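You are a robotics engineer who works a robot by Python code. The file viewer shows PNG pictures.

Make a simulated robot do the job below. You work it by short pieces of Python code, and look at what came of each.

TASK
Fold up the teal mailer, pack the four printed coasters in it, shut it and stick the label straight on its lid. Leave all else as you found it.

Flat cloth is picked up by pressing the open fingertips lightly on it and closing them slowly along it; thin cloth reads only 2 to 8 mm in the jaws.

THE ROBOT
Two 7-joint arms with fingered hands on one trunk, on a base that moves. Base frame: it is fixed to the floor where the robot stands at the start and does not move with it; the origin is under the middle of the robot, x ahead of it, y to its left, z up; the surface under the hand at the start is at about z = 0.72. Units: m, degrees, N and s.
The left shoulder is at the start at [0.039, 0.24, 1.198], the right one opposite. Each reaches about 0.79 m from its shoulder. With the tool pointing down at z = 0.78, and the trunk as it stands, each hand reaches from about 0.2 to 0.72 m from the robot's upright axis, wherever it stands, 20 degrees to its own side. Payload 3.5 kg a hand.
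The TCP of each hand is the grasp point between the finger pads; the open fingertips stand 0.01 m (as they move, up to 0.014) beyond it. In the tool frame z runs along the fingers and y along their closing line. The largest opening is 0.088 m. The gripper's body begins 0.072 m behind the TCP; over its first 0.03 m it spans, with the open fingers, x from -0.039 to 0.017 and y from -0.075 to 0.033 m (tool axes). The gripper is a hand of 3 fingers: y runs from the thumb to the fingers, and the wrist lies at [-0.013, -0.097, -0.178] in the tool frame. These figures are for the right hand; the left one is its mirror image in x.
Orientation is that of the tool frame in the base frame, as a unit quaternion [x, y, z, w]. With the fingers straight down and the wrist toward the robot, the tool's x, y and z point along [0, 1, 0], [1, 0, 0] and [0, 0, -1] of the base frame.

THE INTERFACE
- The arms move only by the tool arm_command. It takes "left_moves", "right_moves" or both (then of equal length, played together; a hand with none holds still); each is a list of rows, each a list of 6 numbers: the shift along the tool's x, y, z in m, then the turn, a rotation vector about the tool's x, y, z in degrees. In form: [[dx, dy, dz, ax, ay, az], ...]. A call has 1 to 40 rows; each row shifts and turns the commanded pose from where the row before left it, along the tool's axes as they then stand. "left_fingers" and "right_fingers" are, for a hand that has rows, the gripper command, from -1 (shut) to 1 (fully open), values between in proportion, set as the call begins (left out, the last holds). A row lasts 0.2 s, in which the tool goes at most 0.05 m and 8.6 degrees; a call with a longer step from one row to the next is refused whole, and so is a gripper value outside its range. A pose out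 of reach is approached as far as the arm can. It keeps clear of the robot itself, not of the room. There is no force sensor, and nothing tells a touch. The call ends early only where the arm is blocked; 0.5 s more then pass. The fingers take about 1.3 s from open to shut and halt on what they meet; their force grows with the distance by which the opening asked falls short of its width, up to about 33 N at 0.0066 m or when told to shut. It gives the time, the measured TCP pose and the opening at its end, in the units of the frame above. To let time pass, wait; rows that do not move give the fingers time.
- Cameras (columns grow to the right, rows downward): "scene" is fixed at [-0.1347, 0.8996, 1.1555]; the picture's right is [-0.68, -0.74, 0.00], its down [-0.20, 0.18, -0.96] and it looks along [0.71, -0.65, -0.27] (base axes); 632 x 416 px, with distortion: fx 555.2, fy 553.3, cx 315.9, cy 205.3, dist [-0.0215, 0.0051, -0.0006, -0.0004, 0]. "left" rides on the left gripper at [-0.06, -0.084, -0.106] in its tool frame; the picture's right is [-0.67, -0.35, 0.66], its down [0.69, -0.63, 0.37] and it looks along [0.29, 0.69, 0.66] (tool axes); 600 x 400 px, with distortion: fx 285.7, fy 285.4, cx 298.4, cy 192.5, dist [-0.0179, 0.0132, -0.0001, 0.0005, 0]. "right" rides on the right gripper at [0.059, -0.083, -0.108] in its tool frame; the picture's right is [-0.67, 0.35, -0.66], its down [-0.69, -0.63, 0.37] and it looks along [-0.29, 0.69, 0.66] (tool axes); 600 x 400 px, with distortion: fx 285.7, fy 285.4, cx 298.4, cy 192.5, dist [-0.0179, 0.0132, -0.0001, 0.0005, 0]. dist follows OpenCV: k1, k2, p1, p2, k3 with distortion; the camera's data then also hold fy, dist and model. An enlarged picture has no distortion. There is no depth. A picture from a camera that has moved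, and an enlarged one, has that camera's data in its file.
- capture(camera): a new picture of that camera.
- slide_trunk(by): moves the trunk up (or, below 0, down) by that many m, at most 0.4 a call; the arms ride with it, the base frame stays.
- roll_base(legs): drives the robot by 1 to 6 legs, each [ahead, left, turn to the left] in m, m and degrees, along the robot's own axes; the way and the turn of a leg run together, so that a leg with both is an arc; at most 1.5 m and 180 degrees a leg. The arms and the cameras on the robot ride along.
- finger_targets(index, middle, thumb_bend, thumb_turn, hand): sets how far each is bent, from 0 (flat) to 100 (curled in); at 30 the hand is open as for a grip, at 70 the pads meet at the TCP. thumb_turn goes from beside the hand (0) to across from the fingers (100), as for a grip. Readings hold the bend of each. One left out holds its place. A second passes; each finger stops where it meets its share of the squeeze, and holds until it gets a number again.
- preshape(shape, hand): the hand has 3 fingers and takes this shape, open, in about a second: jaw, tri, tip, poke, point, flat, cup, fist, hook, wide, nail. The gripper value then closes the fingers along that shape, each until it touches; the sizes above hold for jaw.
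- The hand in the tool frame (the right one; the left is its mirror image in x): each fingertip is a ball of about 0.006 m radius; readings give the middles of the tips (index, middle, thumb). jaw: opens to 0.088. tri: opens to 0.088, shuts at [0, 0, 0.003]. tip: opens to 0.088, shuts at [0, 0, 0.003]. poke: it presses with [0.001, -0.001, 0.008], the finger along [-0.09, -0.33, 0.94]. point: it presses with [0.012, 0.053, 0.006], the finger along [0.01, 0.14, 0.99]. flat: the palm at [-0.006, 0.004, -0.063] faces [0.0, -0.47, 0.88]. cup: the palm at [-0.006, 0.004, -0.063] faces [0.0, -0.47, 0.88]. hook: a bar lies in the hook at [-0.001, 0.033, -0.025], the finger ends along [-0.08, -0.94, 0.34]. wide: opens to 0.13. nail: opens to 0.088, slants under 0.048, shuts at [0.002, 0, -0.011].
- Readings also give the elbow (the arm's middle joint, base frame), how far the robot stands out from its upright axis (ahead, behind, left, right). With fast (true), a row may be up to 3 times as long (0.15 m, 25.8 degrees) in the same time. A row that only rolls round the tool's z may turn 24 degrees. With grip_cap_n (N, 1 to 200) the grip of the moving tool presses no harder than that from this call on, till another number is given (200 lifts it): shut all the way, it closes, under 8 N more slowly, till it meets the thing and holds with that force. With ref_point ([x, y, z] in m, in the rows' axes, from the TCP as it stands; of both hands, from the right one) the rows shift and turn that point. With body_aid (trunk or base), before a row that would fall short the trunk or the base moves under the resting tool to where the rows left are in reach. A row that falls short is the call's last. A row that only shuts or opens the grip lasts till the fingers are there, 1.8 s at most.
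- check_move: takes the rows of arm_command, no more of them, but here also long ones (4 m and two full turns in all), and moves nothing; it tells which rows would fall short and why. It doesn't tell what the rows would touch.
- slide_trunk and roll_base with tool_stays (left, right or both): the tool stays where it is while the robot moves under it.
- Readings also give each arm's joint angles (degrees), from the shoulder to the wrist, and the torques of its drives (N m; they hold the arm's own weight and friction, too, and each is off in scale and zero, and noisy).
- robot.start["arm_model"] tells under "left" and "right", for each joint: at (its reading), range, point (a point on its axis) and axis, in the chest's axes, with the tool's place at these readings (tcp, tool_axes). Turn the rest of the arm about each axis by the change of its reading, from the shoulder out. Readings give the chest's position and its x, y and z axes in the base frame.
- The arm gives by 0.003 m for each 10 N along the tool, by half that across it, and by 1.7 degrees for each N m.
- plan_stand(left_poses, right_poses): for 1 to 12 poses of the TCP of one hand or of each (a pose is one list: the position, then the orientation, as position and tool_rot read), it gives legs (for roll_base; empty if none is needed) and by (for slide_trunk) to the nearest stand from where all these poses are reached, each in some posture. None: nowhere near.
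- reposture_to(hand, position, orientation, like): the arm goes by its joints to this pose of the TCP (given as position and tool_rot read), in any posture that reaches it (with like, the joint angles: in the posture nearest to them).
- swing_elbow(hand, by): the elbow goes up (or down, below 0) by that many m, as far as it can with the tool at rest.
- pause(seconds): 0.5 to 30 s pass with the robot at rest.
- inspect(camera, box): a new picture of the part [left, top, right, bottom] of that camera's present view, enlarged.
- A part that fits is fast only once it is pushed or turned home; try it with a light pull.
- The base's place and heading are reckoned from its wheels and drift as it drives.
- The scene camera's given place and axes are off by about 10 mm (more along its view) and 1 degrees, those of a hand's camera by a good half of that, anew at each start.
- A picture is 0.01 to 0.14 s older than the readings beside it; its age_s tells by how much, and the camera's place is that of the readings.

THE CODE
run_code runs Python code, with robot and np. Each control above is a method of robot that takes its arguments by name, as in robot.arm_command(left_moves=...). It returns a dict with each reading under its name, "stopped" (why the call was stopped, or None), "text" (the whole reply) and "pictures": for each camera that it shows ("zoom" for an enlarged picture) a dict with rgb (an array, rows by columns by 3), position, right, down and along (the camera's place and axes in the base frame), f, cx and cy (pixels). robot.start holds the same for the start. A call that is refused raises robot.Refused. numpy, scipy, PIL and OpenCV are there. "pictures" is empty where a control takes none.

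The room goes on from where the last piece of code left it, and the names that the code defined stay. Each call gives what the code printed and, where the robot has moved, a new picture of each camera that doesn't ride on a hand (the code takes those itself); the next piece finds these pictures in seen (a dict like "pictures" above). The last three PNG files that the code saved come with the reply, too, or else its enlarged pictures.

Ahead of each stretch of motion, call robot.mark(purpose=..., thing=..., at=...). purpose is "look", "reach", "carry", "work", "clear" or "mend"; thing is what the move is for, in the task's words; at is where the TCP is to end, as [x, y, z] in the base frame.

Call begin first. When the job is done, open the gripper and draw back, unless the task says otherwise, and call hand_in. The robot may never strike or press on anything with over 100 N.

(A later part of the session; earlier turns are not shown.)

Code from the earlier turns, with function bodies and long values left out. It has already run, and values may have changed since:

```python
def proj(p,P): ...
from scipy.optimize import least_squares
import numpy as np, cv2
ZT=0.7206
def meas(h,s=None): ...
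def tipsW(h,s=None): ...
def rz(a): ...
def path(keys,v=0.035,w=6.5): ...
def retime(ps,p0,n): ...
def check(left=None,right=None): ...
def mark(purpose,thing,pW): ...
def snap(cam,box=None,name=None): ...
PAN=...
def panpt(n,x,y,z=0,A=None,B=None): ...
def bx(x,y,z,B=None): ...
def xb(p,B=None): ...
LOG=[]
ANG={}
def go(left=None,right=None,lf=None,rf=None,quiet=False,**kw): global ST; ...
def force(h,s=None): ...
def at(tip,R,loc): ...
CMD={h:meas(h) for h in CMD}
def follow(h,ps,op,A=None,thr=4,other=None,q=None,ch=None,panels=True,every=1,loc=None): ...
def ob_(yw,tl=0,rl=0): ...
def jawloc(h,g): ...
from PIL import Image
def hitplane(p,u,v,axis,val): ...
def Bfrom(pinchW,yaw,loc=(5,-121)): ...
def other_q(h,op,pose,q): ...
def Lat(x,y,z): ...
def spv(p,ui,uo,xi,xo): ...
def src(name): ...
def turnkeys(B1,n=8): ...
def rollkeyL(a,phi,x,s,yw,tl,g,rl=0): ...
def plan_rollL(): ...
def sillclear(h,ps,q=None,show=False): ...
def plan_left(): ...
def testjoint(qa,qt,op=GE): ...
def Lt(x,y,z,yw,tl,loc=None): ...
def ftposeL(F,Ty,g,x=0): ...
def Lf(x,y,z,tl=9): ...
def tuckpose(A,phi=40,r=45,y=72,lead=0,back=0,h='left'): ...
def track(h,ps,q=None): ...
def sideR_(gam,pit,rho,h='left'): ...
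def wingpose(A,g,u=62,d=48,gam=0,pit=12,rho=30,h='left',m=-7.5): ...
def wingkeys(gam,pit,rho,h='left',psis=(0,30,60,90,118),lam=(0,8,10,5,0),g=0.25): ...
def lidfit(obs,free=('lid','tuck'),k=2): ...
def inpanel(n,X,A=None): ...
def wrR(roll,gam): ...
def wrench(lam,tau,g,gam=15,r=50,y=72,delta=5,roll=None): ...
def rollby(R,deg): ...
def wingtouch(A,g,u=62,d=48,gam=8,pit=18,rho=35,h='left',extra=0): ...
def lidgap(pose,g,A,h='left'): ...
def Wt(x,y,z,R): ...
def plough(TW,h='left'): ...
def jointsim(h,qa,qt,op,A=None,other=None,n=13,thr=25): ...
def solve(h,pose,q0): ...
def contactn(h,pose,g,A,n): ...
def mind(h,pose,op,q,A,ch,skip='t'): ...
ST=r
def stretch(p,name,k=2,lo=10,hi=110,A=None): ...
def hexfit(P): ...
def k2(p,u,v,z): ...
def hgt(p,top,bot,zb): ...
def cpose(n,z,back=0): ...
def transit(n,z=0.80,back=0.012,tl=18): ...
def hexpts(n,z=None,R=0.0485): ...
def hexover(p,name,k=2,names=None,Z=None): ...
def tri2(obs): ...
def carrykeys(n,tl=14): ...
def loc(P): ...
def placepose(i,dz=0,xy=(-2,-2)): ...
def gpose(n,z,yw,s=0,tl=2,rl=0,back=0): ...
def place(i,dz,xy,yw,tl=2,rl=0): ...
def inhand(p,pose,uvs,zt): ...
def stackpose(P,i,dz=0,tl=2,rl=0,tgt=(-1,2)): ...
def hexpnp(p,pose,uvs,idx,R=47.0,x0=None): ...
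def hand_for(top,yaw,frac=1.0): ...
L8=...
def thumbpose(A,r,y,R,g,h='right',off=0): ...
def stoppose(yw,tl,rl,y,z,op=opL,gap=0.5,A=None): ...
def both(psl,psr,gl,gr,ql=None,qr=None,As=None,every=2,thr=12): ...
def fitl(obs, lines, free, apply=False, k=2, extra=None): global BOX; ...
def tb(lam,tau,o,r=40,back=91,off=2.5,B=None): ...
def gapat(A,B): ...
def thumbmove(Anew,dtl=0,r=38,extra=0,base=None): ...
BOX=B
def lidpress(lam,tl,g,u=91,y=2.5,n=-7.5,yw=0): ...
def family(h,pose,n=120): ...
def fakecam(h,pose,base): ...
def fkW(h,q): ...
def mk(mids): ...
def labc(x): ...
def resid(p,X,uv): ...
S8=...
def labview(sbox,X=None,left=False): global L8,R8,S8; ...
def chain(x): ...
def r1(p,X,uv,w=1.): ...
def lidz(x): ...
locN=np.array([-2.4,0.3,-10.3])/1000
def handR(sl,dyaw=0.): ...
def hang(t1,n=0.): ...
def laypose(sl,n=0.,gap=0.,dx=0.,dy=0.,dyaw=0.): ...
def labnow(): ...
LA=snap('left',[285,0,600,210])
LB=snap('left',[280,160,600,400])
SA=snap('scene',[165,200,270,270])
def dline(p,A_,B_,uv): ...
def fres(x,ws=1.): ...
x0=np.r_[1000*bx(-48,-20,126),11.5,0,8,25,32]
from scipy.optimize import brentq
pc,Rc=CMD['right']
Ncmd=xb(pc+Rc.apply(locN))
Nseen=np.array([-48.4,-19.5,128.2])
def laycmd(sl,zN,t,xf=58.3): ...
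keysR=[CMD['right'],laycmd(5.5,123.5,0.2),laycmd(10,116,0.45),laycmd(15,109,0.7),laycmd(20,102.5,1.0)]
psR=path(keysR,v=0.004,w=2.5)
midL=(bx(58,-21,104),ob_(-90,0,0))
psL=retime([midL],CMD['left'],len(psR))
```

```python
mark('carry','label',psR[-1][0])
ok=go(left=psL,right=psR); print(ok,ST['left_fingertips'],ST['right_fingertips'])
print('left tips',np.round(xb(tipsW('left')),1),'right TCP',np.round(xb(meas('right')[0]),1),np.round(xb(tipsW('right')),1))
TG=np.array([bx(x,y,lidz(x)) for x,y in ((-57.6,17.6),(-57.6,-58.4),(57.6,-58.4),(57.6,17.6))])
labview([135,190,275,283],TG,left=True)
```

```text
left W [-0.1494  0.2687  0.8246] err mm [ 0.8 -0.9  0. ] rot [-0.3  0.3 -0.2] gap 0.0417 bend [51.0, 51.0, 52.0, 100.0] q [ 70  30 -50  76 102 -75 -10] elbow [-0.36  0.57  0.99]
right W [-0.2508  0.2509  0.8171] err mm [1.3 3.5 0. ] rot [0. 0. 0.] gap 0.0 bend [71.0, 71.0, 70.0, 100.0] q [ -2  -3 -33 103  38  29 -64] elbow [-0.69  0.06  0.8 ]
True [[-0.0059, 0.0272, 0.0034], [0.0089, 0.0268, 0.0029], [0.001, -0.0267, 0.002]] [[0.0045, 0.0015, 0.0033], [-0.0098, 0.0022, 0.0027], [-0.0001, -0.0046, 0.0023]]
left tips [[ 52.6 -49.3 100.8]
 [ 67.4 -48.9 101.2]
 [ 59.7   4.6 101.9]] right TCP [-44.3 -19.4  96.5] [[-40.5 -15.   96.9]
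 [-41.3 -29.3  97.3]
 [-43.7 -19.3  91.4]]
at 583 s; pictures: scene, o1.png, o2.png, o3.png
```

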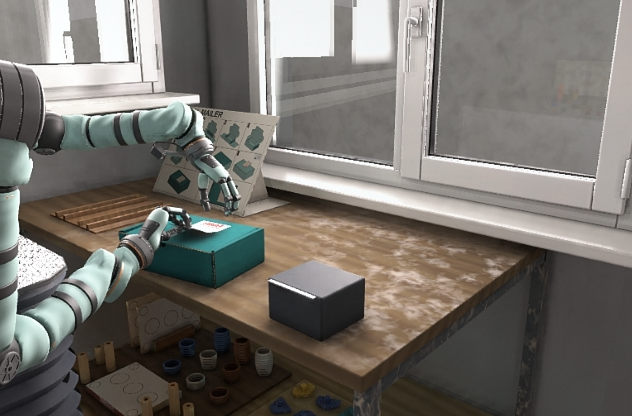

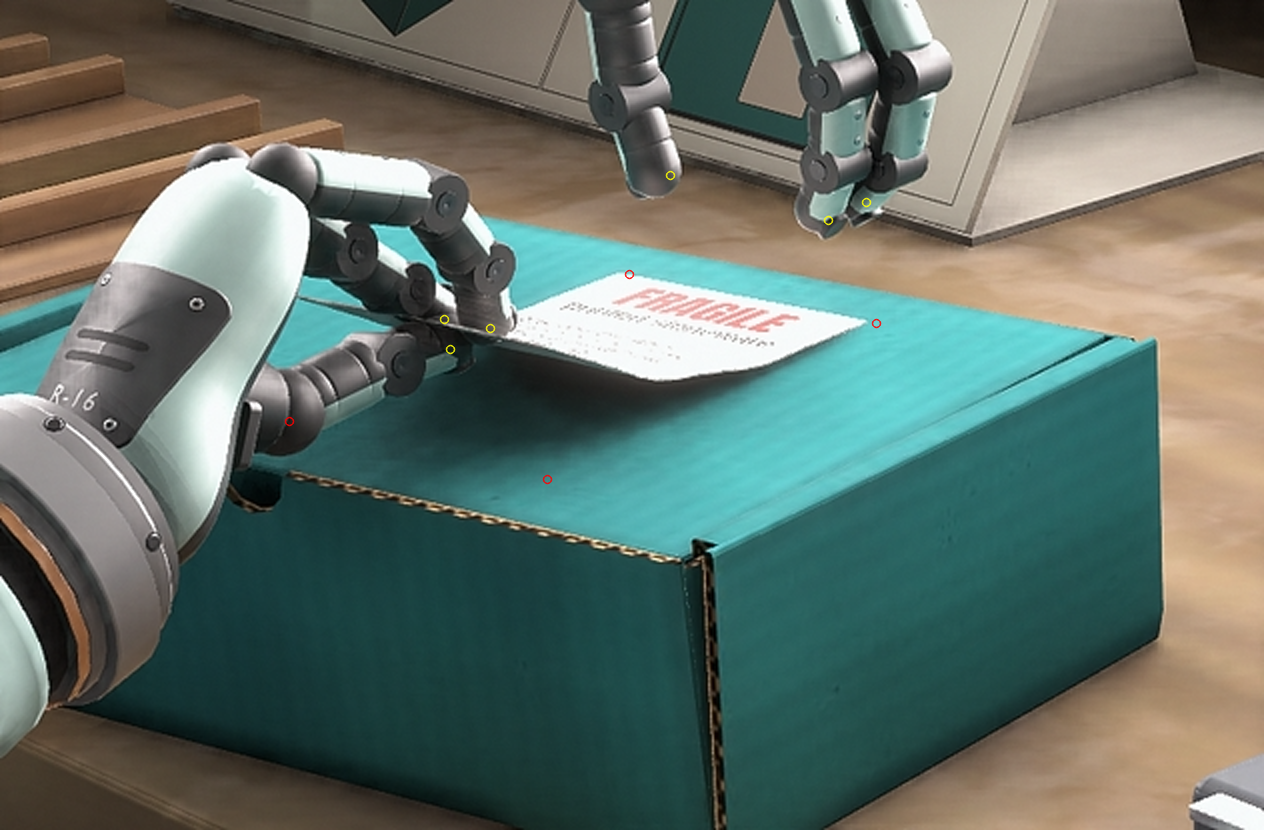

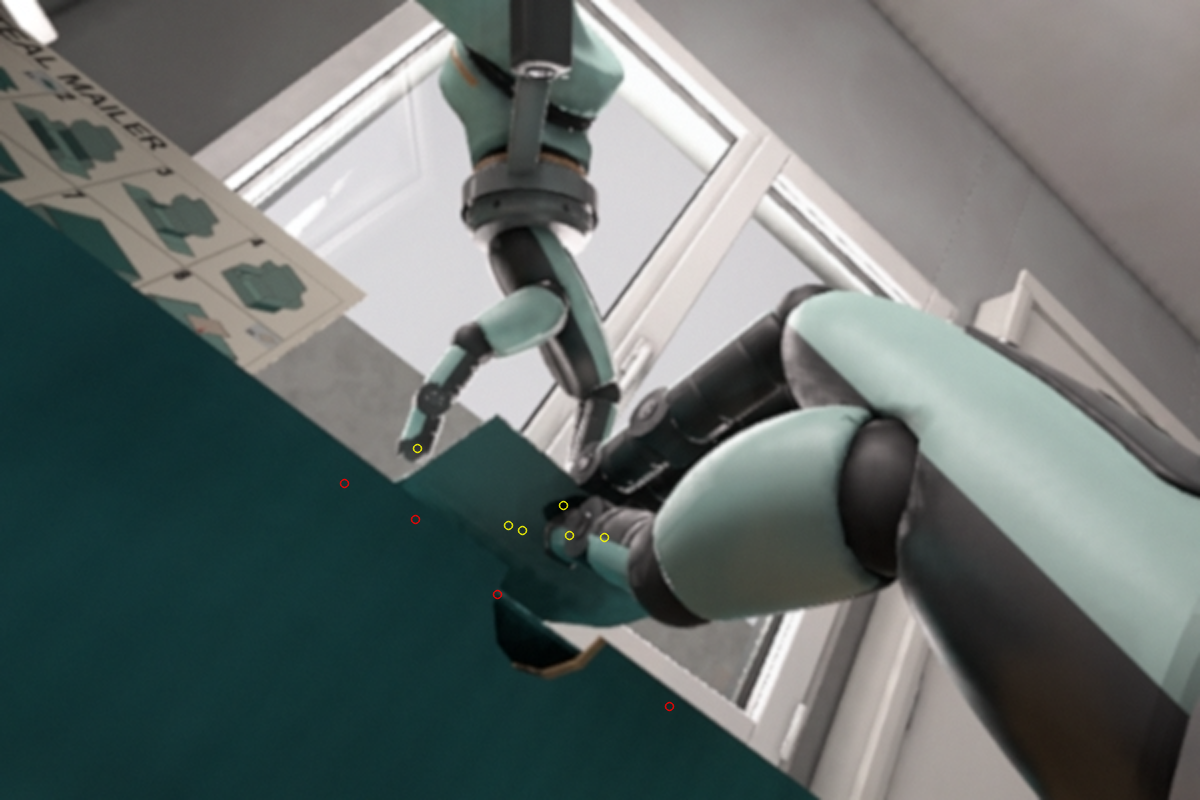

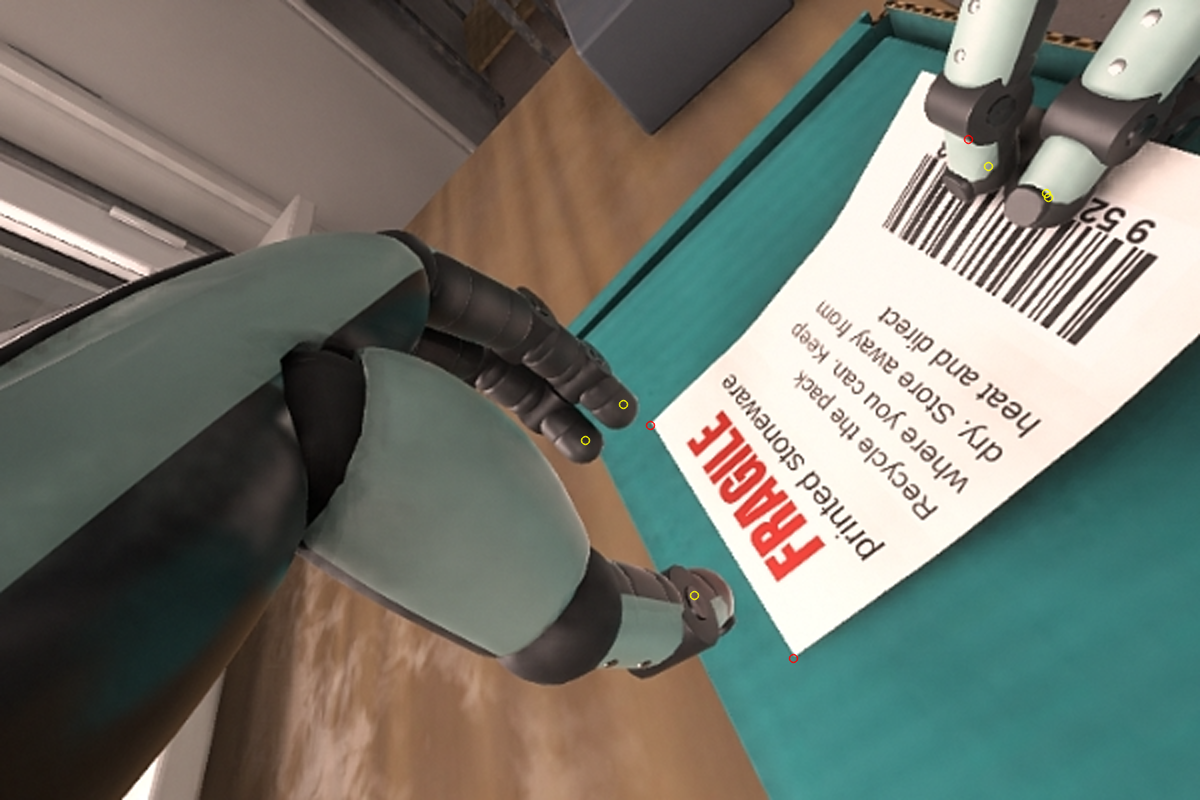

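```python
LB=snap('left',[280,150,520,400]); LA=snap('left',[275,0,560,190])
for p,n in ((LB,'o1.png'),(LA,'o2.png')): Image.fromarray(cv2.resize(p['rgb'],None,fx=2,fy=2,interpolation=cv2.INTER_CUBIC)).save(n)
print('far corners',[np.round(xb(k2(L8,u,v,ZT+0.0757)),1).tolist() for u,v in ((654,424),(795,655))])
print('back edge',[np.round(xb(k2(L8,u,v,ZT+0.0758)),1).tolist() for u,v in ((604,457),(650,555),(771,800))])
```

```text
far corners [[56.3, -57.4, 75.7], [56.7, 17.4, 75.7]]
back edge [[76.6, -61.5, 75.8], [77.5, -23.9, 75.8], [77.6, 36.7, 75.8]]
at 583 s; pictures: o1.png, o2.png
```

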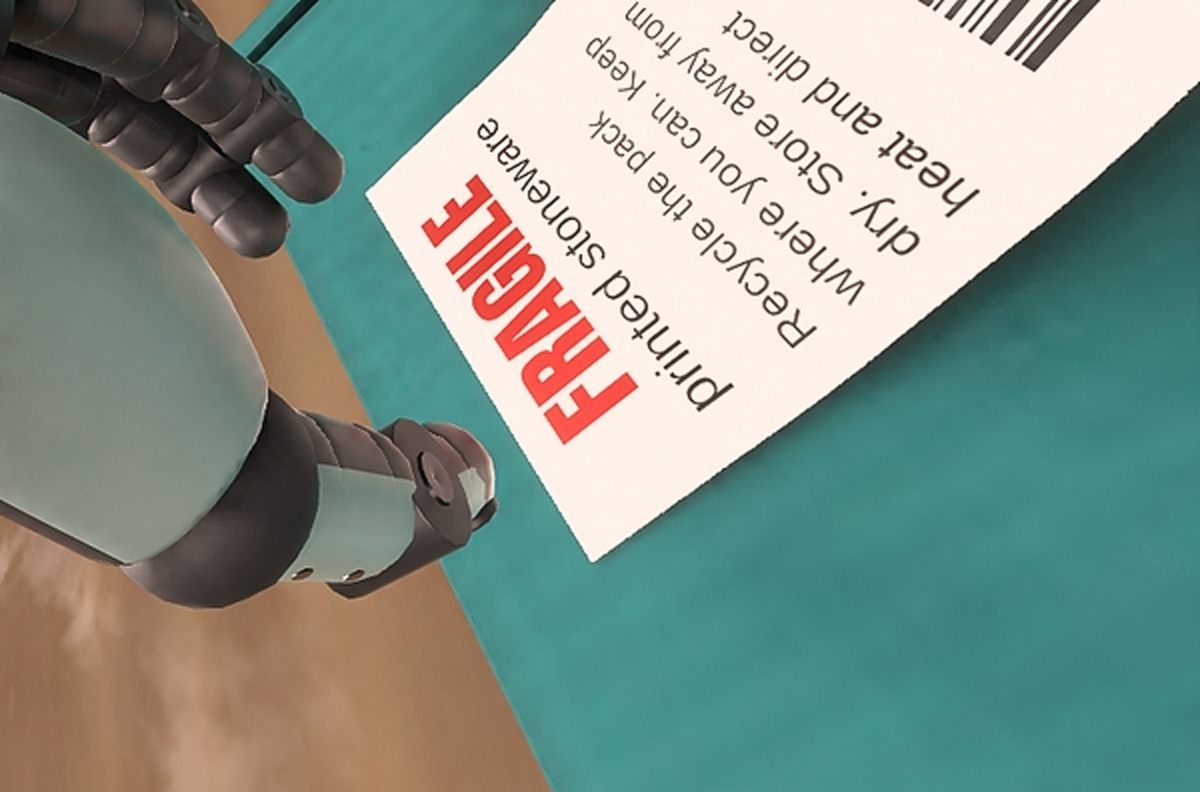

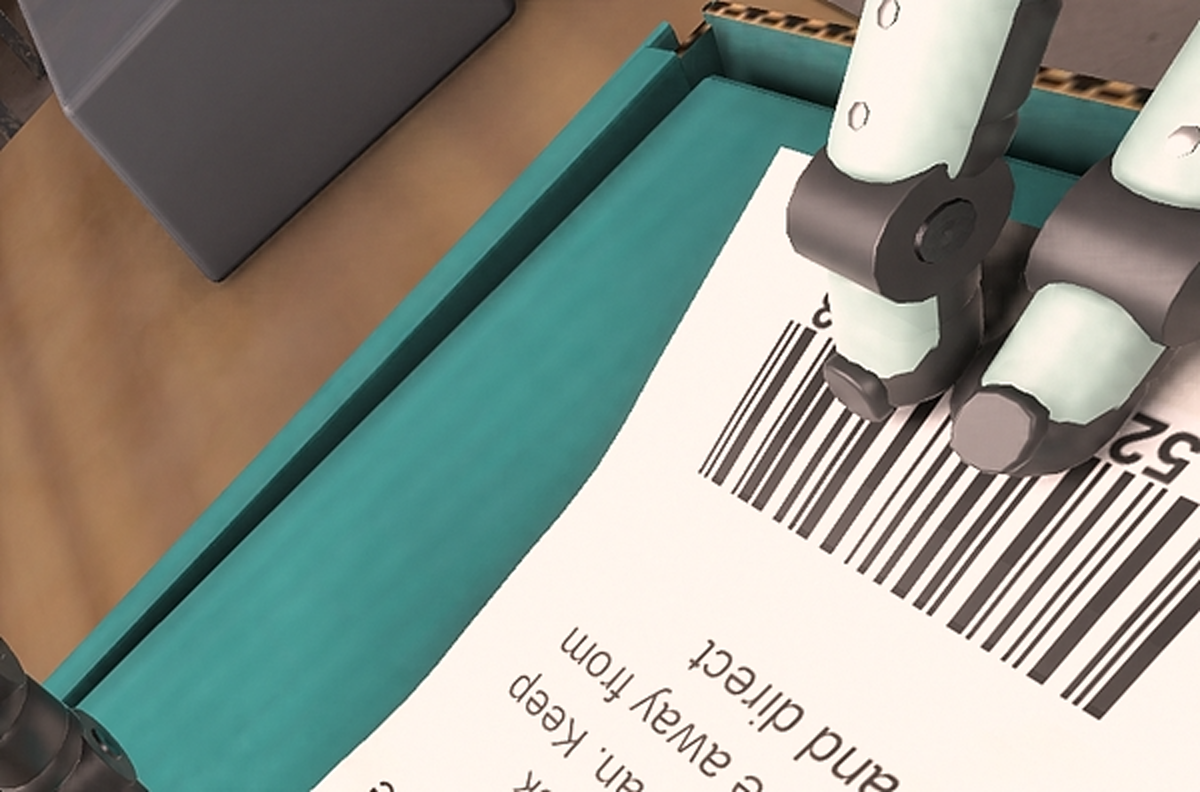

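```python
FL0=force('left')[0]; RL=ob_(-90,0.5,0)
def lp(x,z): return (bx(x,-19.8,z),RL)
psL=path([CMD['left'],lp(45,95),lp(40,87)],v=0.008)+[lp(40,84),lp(40,82),lp(40,80.5),lp(40,80.5),lp(40,80.5)]
mark('work','label',psL[-1][0])
ok=go(left=psL); print(ok,FL0,force('left')[0],np.round(xb(tipsW('left')),1))
labview([135,190,275,283],TG,left=True)
```

```text
left W [-0.1682  0.2654  0.8058] err mm [-0.1 -1.8  4.7] rot [-0.2  0.2 -0.2] gap 0.0425 bend [51.0, 51.0, 50.0, 100.0] q [ 67  31 -52  80  99 -72  -9] elbow [-0.37  0.58  0.97]
right W [-0.2508  0.251   0.8176] err mm [1.3 3.6 0.5] rot [ 0.1  0.  -0.2] gap 0.0 bend [71.0, 71.0, 70.0, 100.0] q [ -2  -3 -33 103  38  29 -64] elbow [-0.69  0.06  0.8 ]
True [-3.1 -0.  -1.9] [-2.6  1.3  6.6] [[ 33.5 -48.7  82.1]
 [ 48.3 -48.4  82.5]
 [ 39.3   5.7  82.9]]
at 584 s; pictures: scene, o1.png, o2.png, o3.png
```

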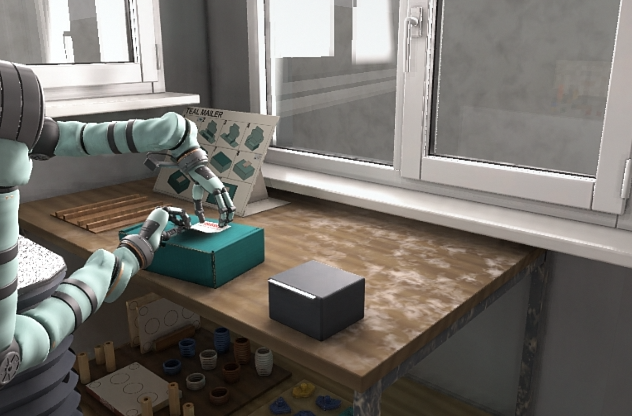

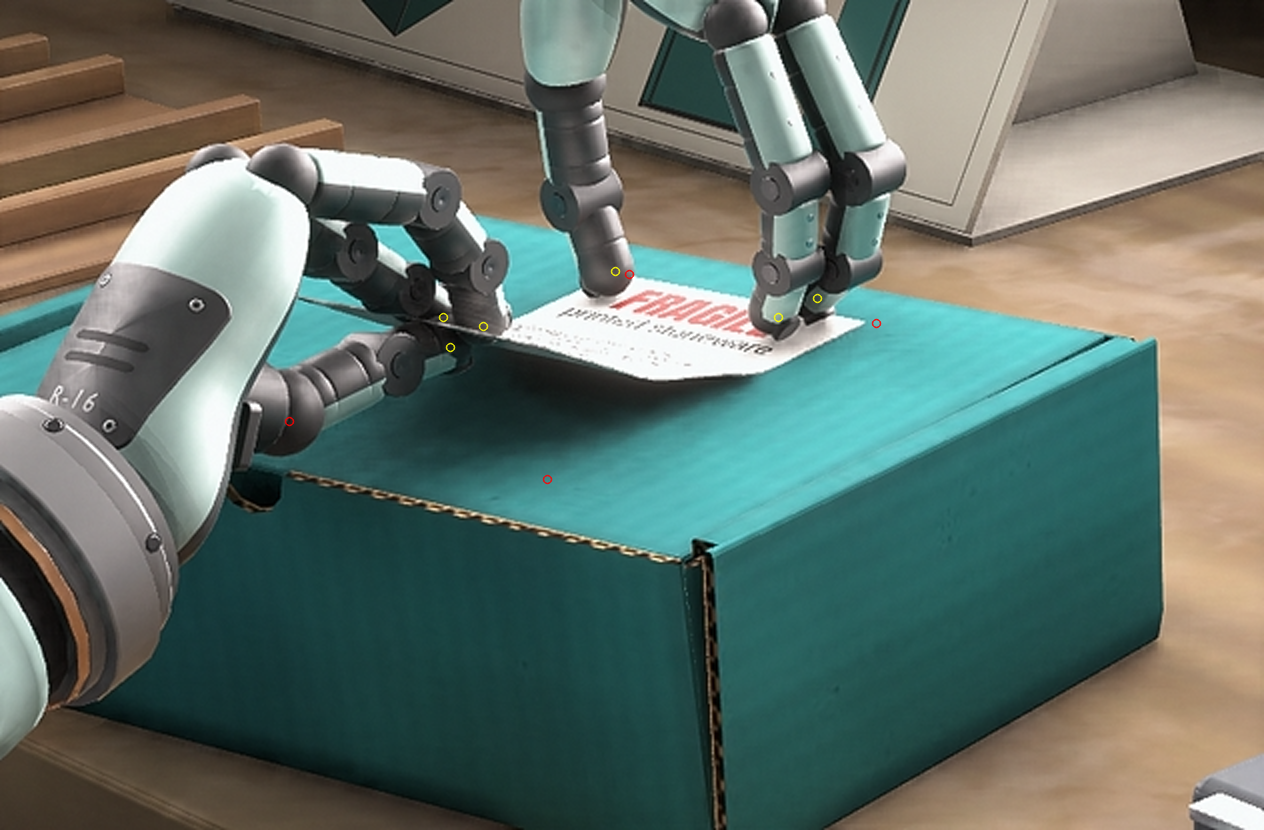

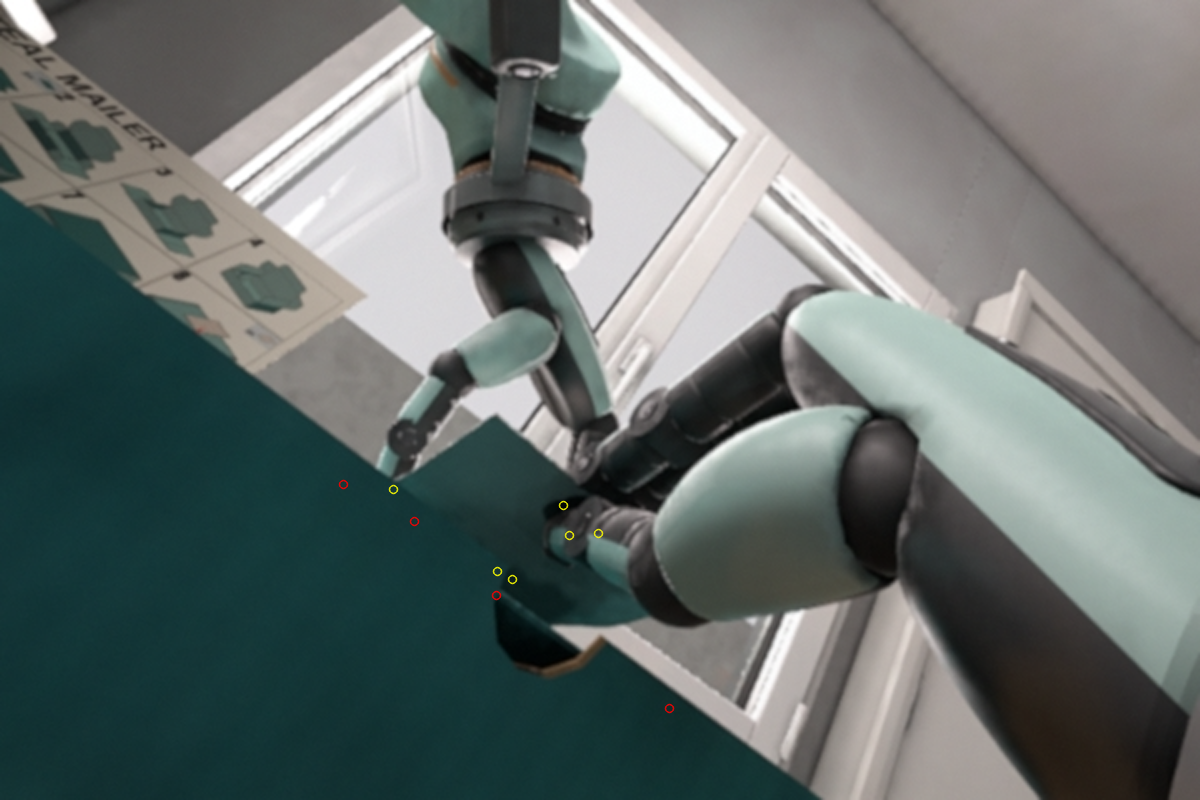

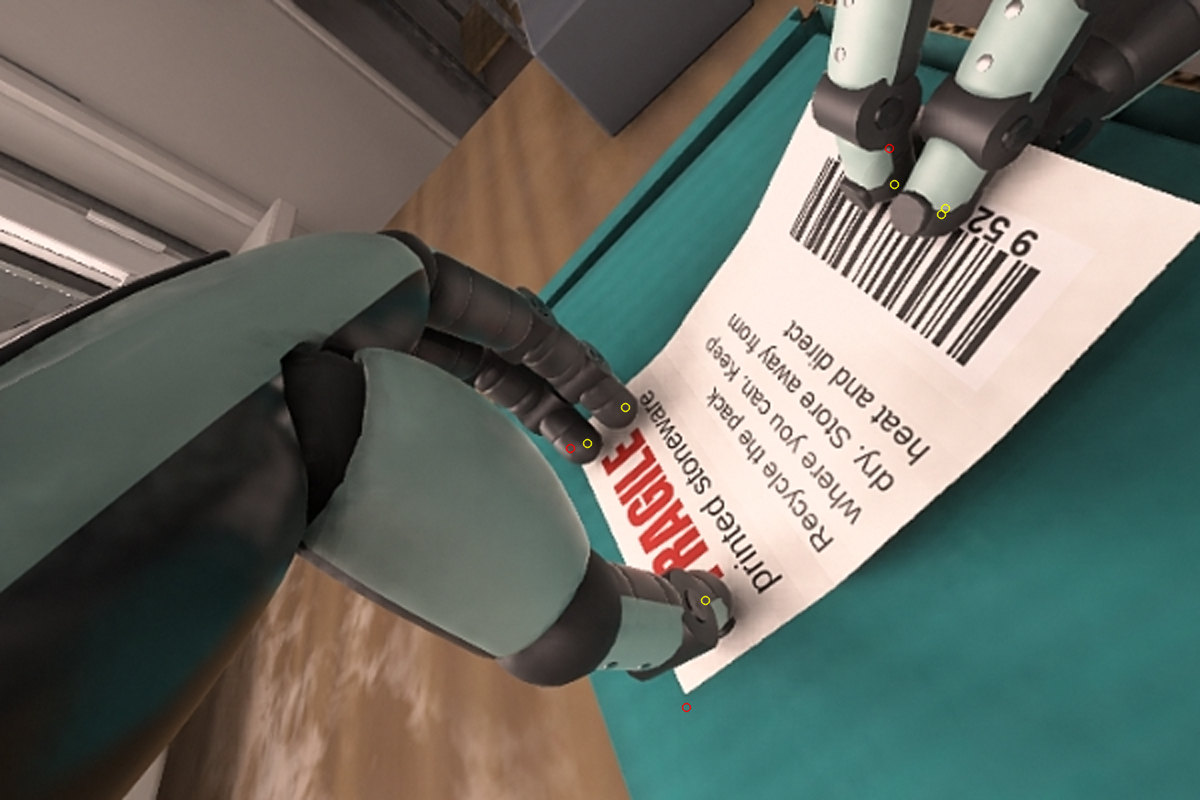

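```python
p6,R6_=CMD['right']; d_=-R6_.apply([0,0,1])
ps=[(p6,R6_)]*2+[(p6+d_*s_/1000,R6_) for s_ in (3,8,14,22,32)]
follow('right',[(p_+[0.0013,0.0035,0],R_) for p_,R_ in ps[2:]],-0.77,thr=8)
mark('clear','label',ps[-1][0])
ok=go(right=ps,rf=-0.77); print(ok,ST['right_fingertips'],force('left')[0],np.round(xb(tipsW('right')),1))
labview([135,190,275,283],TG,left=True)
```

```text
0 [-47 -19  97] [ -2  -3 -33 102  38  29 -64]  t9-front:7 t0-lid:7
1 [-52 -19  99] [ -3  -3 -33 103  38  29 -64]  
2 [-57 -19 101] [ -4  -3 -34 105  37  29 -64]  
3 [-65 -19 104] [ -6  -2 -34 106  37  29 -64]  
4 [-74 -19 107] [ -7  -2 -35 108  37  28 -65]  
left W [-0.1684  0.2654  0.8054] err mm [-0.4 -1.9  4.3] rot [-0.1  0.2 -0.2] gap 0.0432 bend [51.0, 51.0, 50.0, 100.0] q [ 67  31 -52  80  99 -72  -9] elbow [-0.37  0.58  0.97]
right W [-0.28    0.2436  0.8285] err mm [1.7 1.6 0.5] rot [-0.   0.  -0.1] gap 0.0118 bend [65.0, 66.0, 63.0, 100.0] q [ -7   0 -36 109  41  29 -68] elbow [-0.72  0.04  0.81]
True [[0.0054, 0.0104, 0.0031], [-0.0088, 0.0105, 0.0025], [0.0005, -0.0123, 0.0019]] [-3.1  1.2  5.7] [[-67.8 -15.9 116.8]
 [-68.8 -30.  116.6]
 [-76.8 -19.7  95.7]]
at 588 s; pictures: scene, o1.png, o2.png, o3.png
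```

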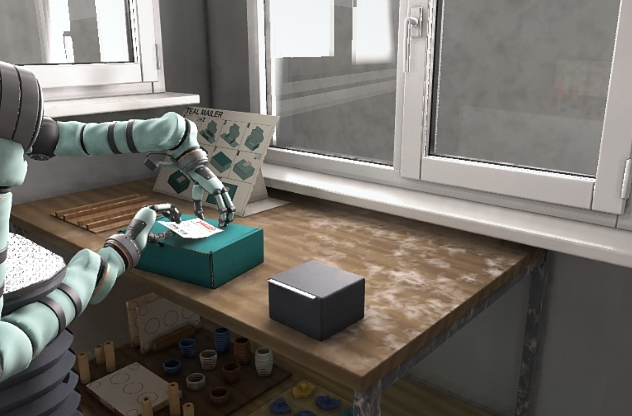

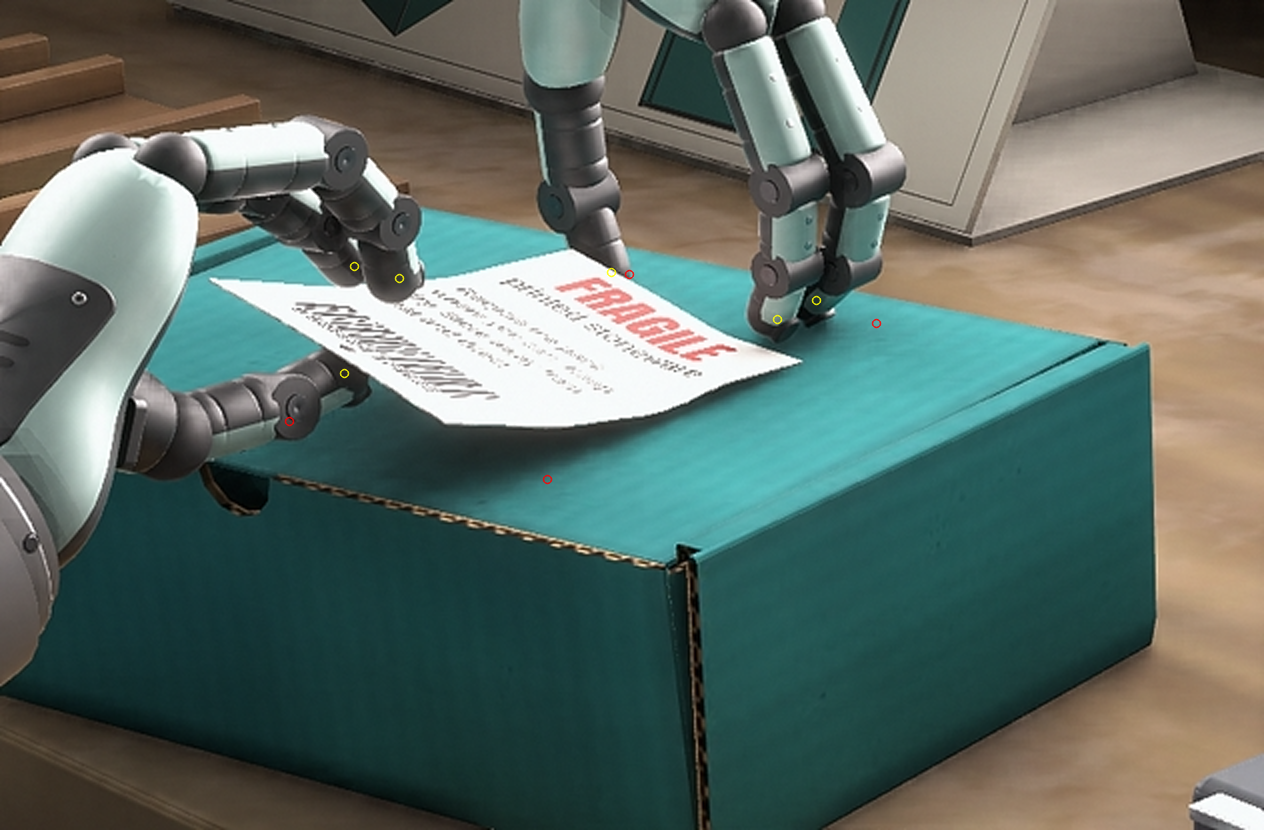

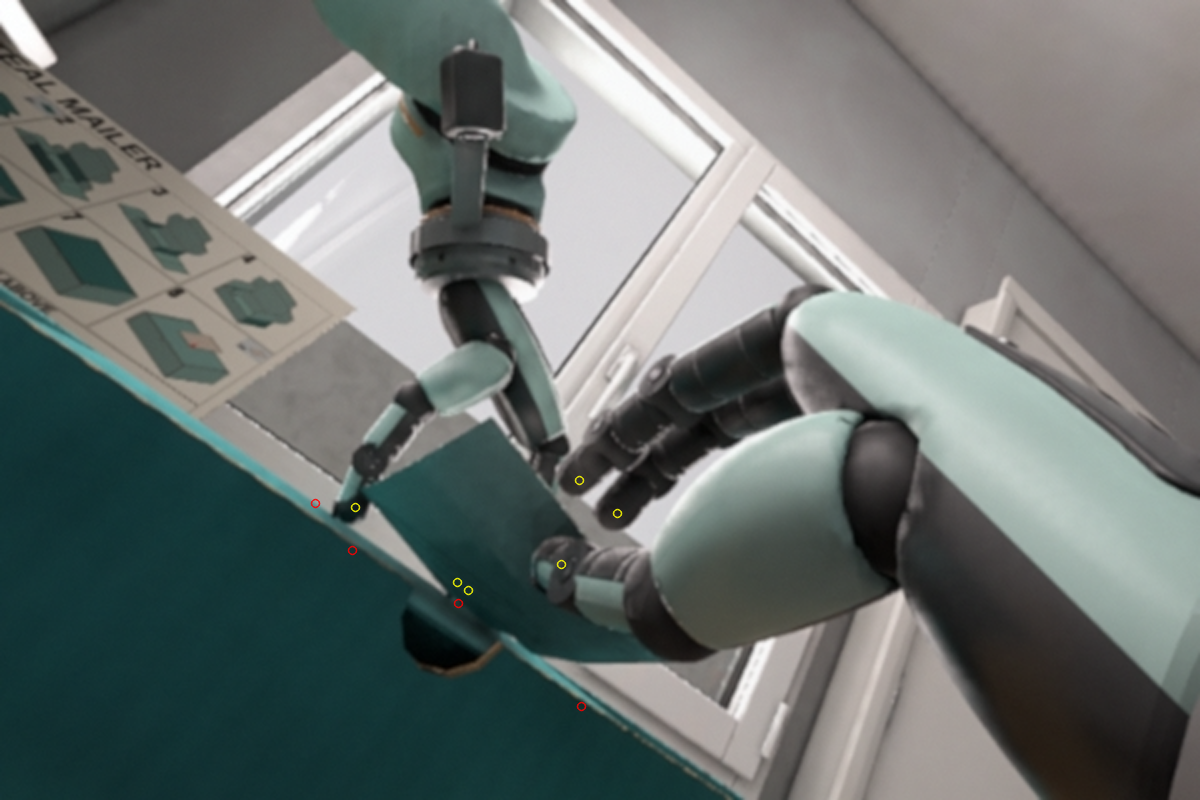

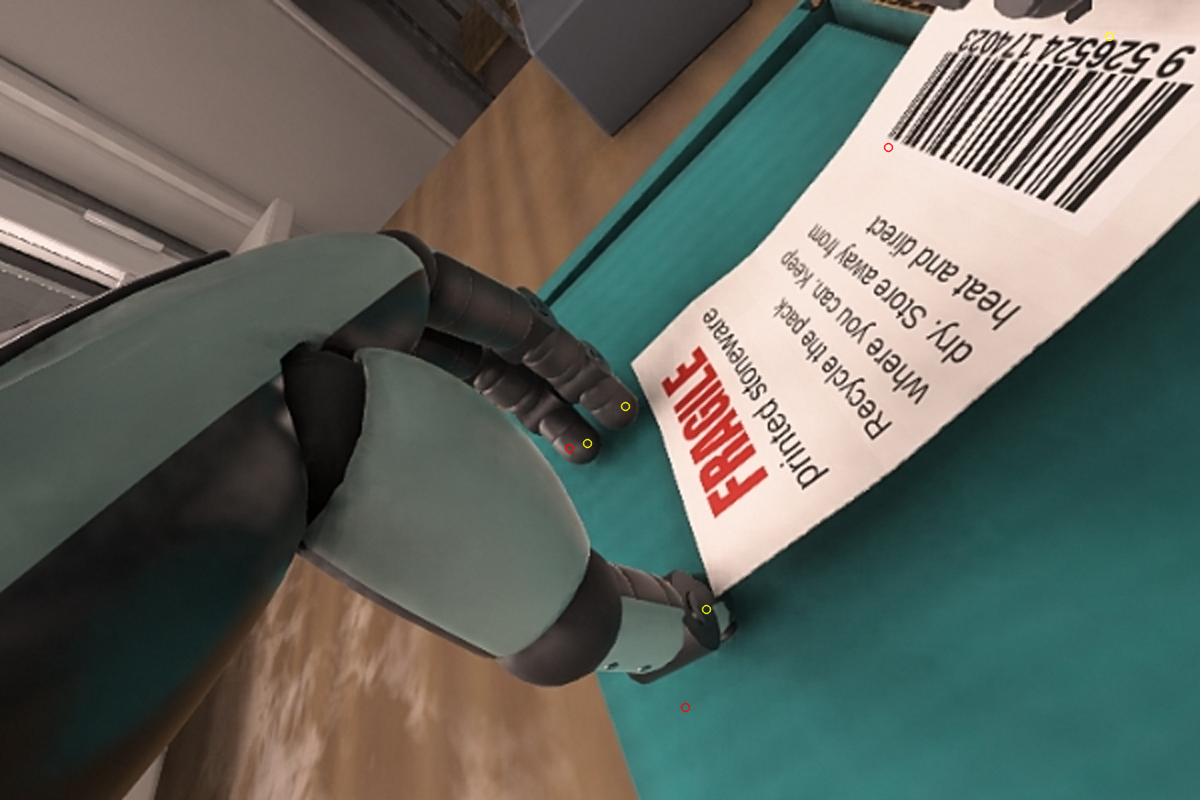

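```python
RA=snap('right',[160,195,360,345]); SA=snap('scene',[150,205,232,259]); LB=snap('left',[290,150,500,350])
for p,n in ((RA,'o1.png'),(SA,'o2.png'),(LB,'o3.png')): Image.fromarray(cv2.resize(p['rgb'],None,fx=2,fy=2,interpolation=cv2.INTER_CUBIC)).save(n)
print(force('right')[0],ST['right_bend'],np.round(xb(tipsW('left')),1))
print({k:v for k,v in LOG[-1].items() if k not in ('pictures','text')}.keys()); print(LOG[-1]['text'])
```

```text
[4.2 1.5 1.7] [65.0, 66.0, 63.0, 100.0] [[ 33.3 -48.8  81.7]
 [ 48.1 -48.4  82.1]
 [ 39.9   7.3  82.4]]
dict_keys(['stopped', 'time', 'left_position', 'left_tool_rot', 'left_finger_gap', 'left_shape', 'left_bend', 'left_fingertips', 'left_joint angles', 'left_joint torques', 'left_elbow', 'right_position', 'right_tool_rot', 'right_finger_gap', 'right_shape', 'right_bend', 'right_fingertips', 'right_joint angles', 'right_joint torques', 'right_elbow', "right joints allow a turn about the tool's z of", 'trunk travel left (down, up)', 'robot x, y, heading', 'stands out', 'chest position', 'chest axes'])
time: 587.9
left_position: [0.8398, 0.3212, 0.8054]
left_tool_rot: [0.811, -0.585, -0.004, 0.003]
left_finger_gap: 0.0432
left_shape: wide
left_bend: [51.0, 51.0, 50.0, 100.0]
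left_fingertips: [[-0.0059, 0.0272, 0.0034], [0.0089, 0.0268, 0.0029], [0.0005, -0.0289, 0.0021]]
left_joint angles: [67.0, 31.2, -51.6, 79.7, 98.6, -71.9, -9.2]
left_joint torques: [12.36, 2.29, 4.39, 0.94, -0.07, -0.15, -0.06]
left_elbow: [1.1293, 0.5567, 0.9721]
right_position: [0.8043, 0.4292, 0.8285]
right_tool_rot: [0.812, 0.109, 0.097, 0.565]
right_finger_gap: 0.0118
right_shape: jaw
right_bend: [65.0, 66.0, 63.0, 100.0]
right_fingertips: [[0.0054, 0.0104, 0.0031], [-0.0088, 0.0105, 0.0025], [0.0005, -0.0123, 0.0019]]
right_joint angles: [-6.8, -0.4, -35.9, 108.9, 40.9, 29.4, -68.0]
right_joint torques: [1.05, -4.0, -1.44, 5.24, -0.06, 0.19, 0.06]
right_elbow: [0.5516, 0.8393, 0.8066]
right joints allow a turn about the tool's z of: [10.0, -360.0]
trunk travel left (down, up): [-0.185, 0.269]
robot x, y, heading: [0.774, 0.861, -83.2]
stands out: [0.595, 0.257, 0.39, 0.303]
chest position: [0.7763, 0.8345, 1.1054]
chest axes: [[0.1181, -0.9741, -0.1927], [0.9927, 0.1204, -0.0002], [0.0234, -0.1913, 0.9812]]
at 588 s; pictures: o1.png, o2.png, o3.png
```

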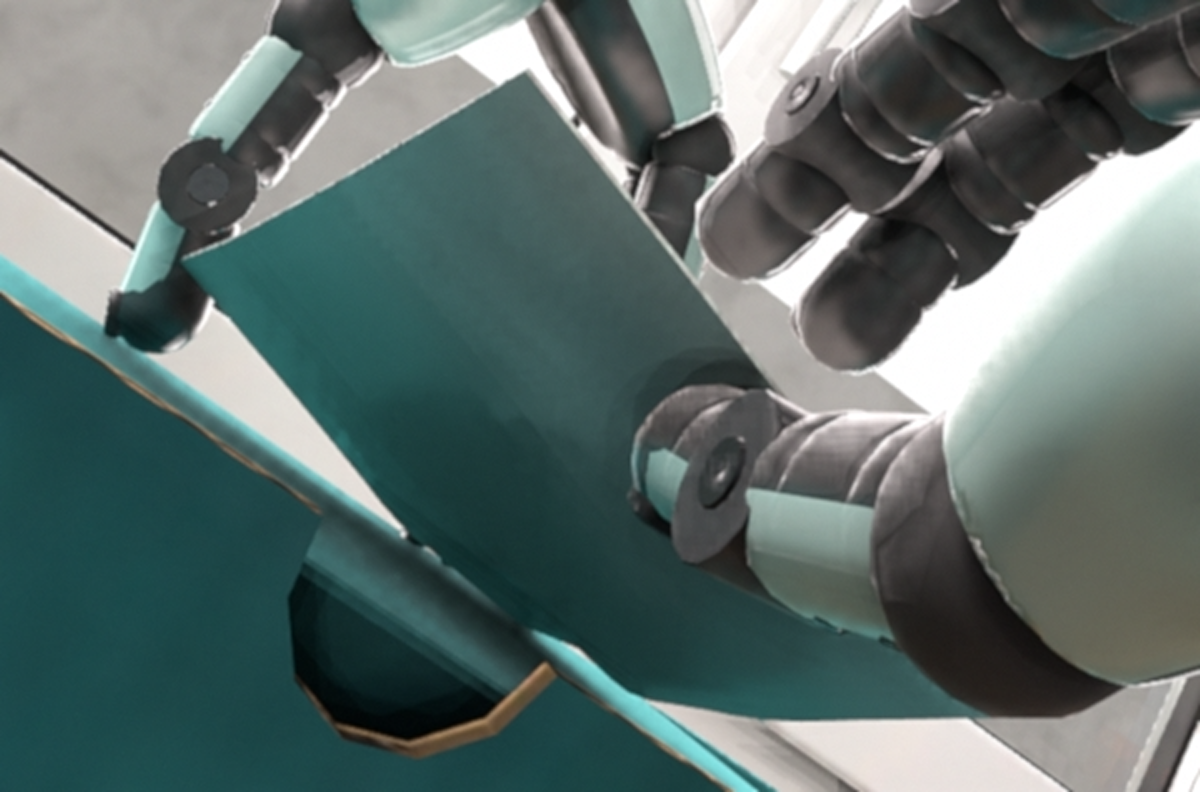

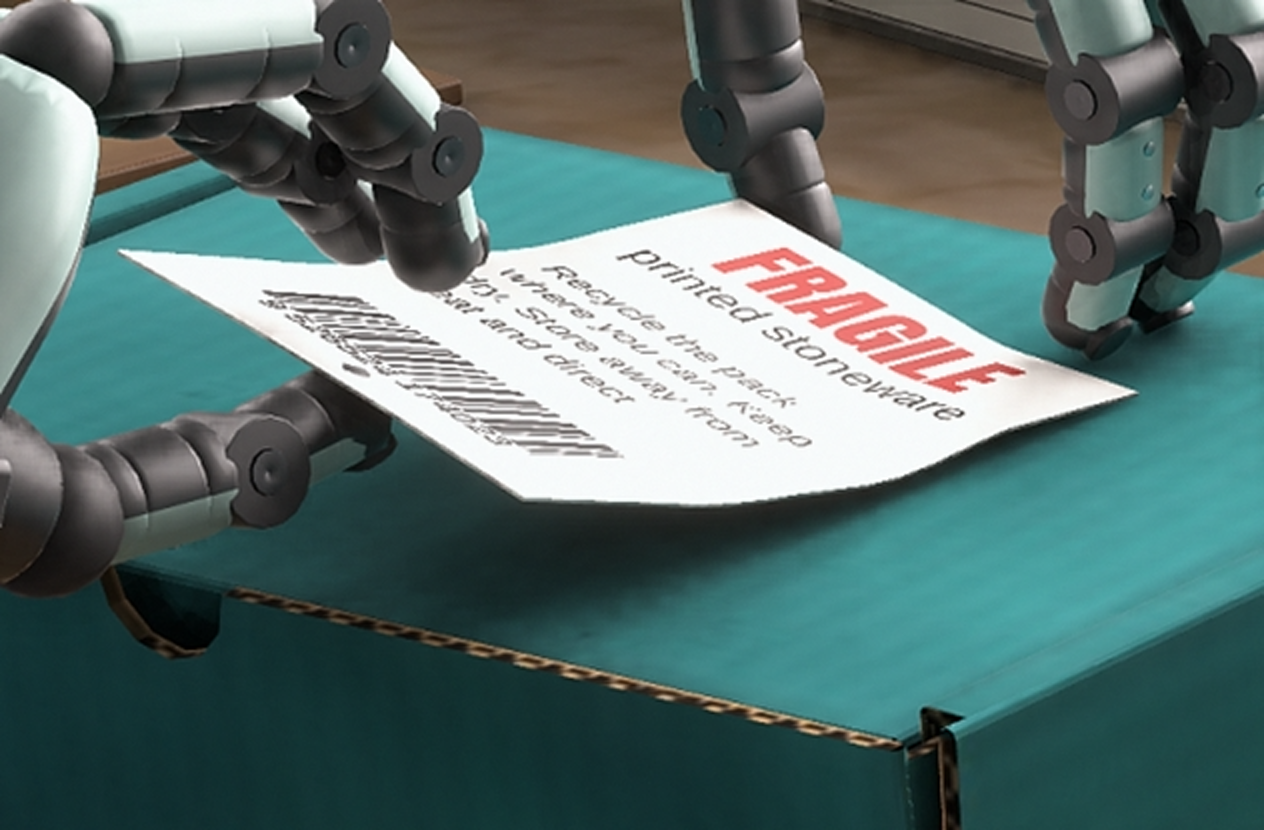

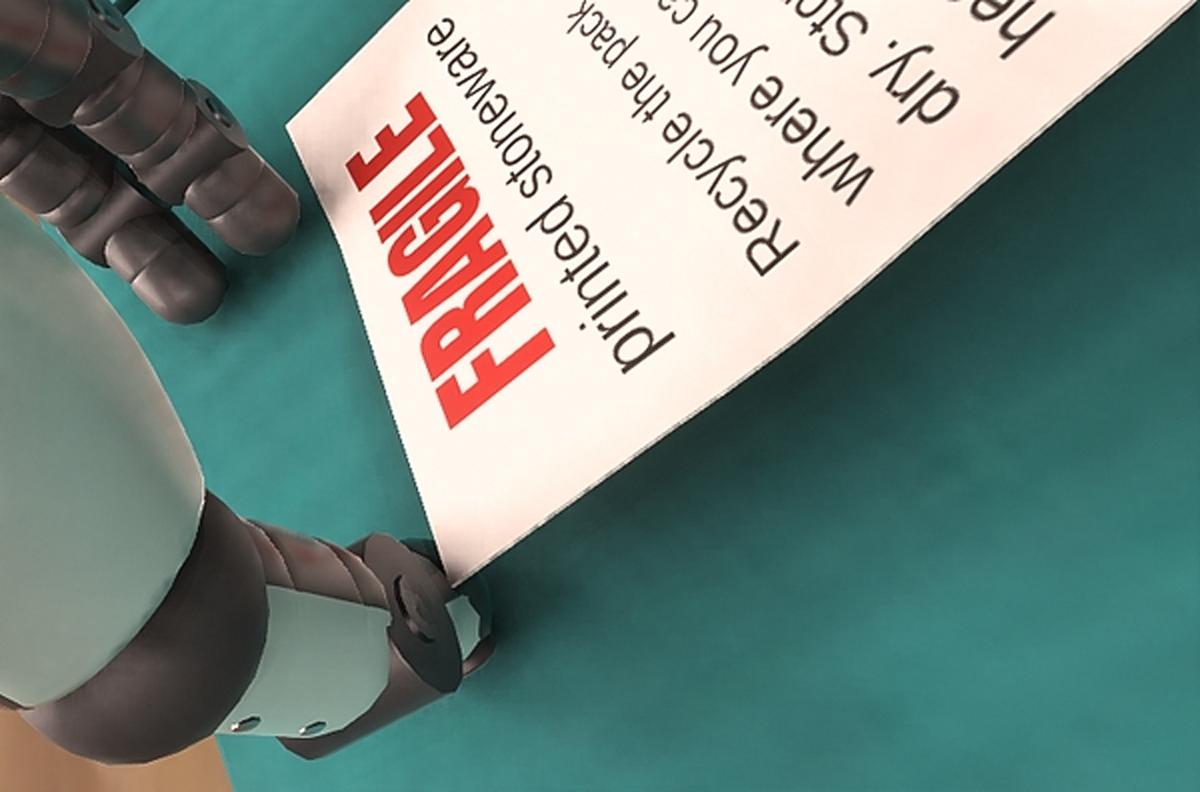

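```python
def fres(x):
    C=chain(x)
    return np.r_[r1(SA,C[0,0],(118,250)),r1(SA,C[0,1],(525,499)),r1(SA,C[3,0],(742,199)),r1(SA,C[1,1],(715,504),.4),
                 r1(RA,C[0,0],(528,70)),r1(LB,C[3,0],(451,587)),dline(LB,C[3,0],C[3,1],(345,260)),dline(LB,C[2,0],C[3,0],(700,407)),dline(LB,C[1,0],C[2,0],(1000,170)),dline(L8,C[0,1],C[1,1],(900,62)),dline(RA,C[0,0],C[0,1],(770,385)),dline(RA,C[0,0],C[1,0],(350,175))]
s=least_squares(fres,np.r_[1000*bx(-82,-20,104),11.5,15,20,10,0]); print(np.round(s.x,1),np.round(s.fun,1)); xk=s.x
Ck=chain(xk); print(np.round(xb(Ck.reshape(-1,3)),1).tolist())
pR,RR=meas('right'); print('in tool',np.round(1000*RR.inv().apply(Ck.reshape(-1,3)-pR),1).tolist())
print('far right seen',np.round(xb(tri2([(LB,286,125),(SA,1138,393)])),1),'far left',np.round(xb(tri2([(LB,451,587),(SA,742,199)])),1))
print('box now',[np.round(xb(k2(S8,u,v,ZT+0.077)),1).tolist() for u,v in ((1150,345),(700,560))],'before',[np.round(xb(k2(S8,u,v,ZT+0.077)),1).tolist() for u,v in ((1157,340),(717,554))])
seen_=set()
for r in LOG:
    for h in ('left','right'):
        if r.get(h+'_finger_gap',1)<0.001 and r.get(h+'_shape')=='jaw':
            k_=(h,str(r[h+'_fingertips']))
            if k_ not in seen_: seen_.add(k_); print(r['time'],h,r[h+'_bend'],r[h+'_fingertips'])
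print([(r['time']) for r in LOG[-9:]])
```

```text
[-288.4  241.6  823.3    6.4   13.2   16.5    9.5    6.7] [-0.2  0.8  0.1 -0.4  1.5 -0.8  1.2 -0.6  0.4 -0.1  1.1  0.3  0.3 -0.1
  0.1 -0.8 -0.6  0.1]
[[-79.7, 15.9, 111.4], [-86.2, -57.8, 94.0], [-42.9, 15.1, 100.8], [-49.4, -58.6, 83.4], [-5.1, 13.2, 94.6], [-11.6, -60.5, 77.3], [32.9, 10.9, 90.3], [26.4, -62.8, 72.9]]
in tool [[36.5, -0.2, -6.9], [-38.0, -15.4, -5.6], [36.6, 2.5, 31.3], [-37.8, -12.7, 32.7], [35.8, 9.7, 69.0], [-38.6, -5.5, 70.3], [34.6, 18.7, 106.2], [-39.8, 3.4, 107.5]]
far right seen [ 25.9 -62.8  76.4] far left [32.6 11.1 90.3]
box now [[72.5, -126.9, 77.0], [-88.6, -127.7, 77.0]] before [[76.3, -126.2, 77.0], [-84.2, -128.5, 77.0]]
148.0 left [69.0, 72.0, 69.0, 100.0] [[-0.0053, 0.0041, 0.0041], [0.0101, -0.0006, 0.0019], [-0.0024, -0.0063, 0.0014]]
150.7 left [70.0, 72.0, 69.0, 100.0] [[-0.0053, 0.0041, 0.0041], [0.0092, 0.0007, 0.0013], [-0.0012, -0.0062, 0.0011]]
153.8 left [71.0, 70.0, 69.0, 100.0] [[-0.0044, 0.0014, 0.003], [0.0095, 0.004, 0.0036], [0.0043, -0.006, 0.0025]]
155.6 left [72.0, 70.0, 69.0, 100.0] [[-0.0055, -0.0022, 0.0023], [0.0072, 0.0057, 0.0041], [0.0055, -0.0056, 0.0013]]
159.8 left [71.0, 71.0, 68.0, 100.0] [[-0.0048, 0.0004, 0.0033], [0.0091, 0.0034, 0.0038], [-0.0004, -0.0067, 0.0015]]
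259.8 left [71.0, 71.0, 70.0, 100.0] [[-0.0062, -0.0023, 0.0021], [0.0085, 0.0009, 0.0026], [0.0023, -0.0027, 0.0017]]
262.3 left [72.0, 71.0, 74.0, 100.0] [[-0.0051, -0.0013, 0.0018], [0.0108, 0.0037, 0.0024], [0.0019, 0.0027, -0.0004]]
264.2 left [73.0, 71.0, 71.0, 100.0] [[-0.0053, -0.0027, 0.0007], [0.0099, 0.0021, 0.0031], [0.0015, 0.0001, 0.0006]]
372.6 left [67.0, 73.0, 69.0, 100.0] [[-0.0051, 0.007, 0.0037], [0.0093, -0.0007, 0.0007], [-0.0043, -0.0052, 0.0014]]
377.3 left [66.0, 74.0, 75.0, 96.0] [[-0.0055, 0.0081, 0.0045], [0.0093, -0.0029, -0.0006], [-0.0116, 0.0037, -0.0025]]
573.5 right [71.0, 71.0, 70.0, 100.0] [[0.0045, 0.0015, 0.0033], [-0.0082, 0.0025, 0.0018], [-0.0001, -0.0046, 0.0023]]
580.1 right [71.0, 71.0, 70.0, 100.0] [[0.0045, 0.0015, 0.0033], [-0.0098, 0.0022, 0.0027], [-0.0001, -0.0046, 0.0023]]
584.4 right [71.0, 71.0, 70.0, 100.0] [[0.0045, 0.0015, 0.0033], [-0.0078, 0.0018, 0.0029], [-0.0001, -0.0046, 0.0023]]
[568.8, 570.8, 573.5, 574.8, 576.4, 580.1, 582.6, 584.4, 587.9]
at 588 s; pictures: none, as the robot has not moved
```

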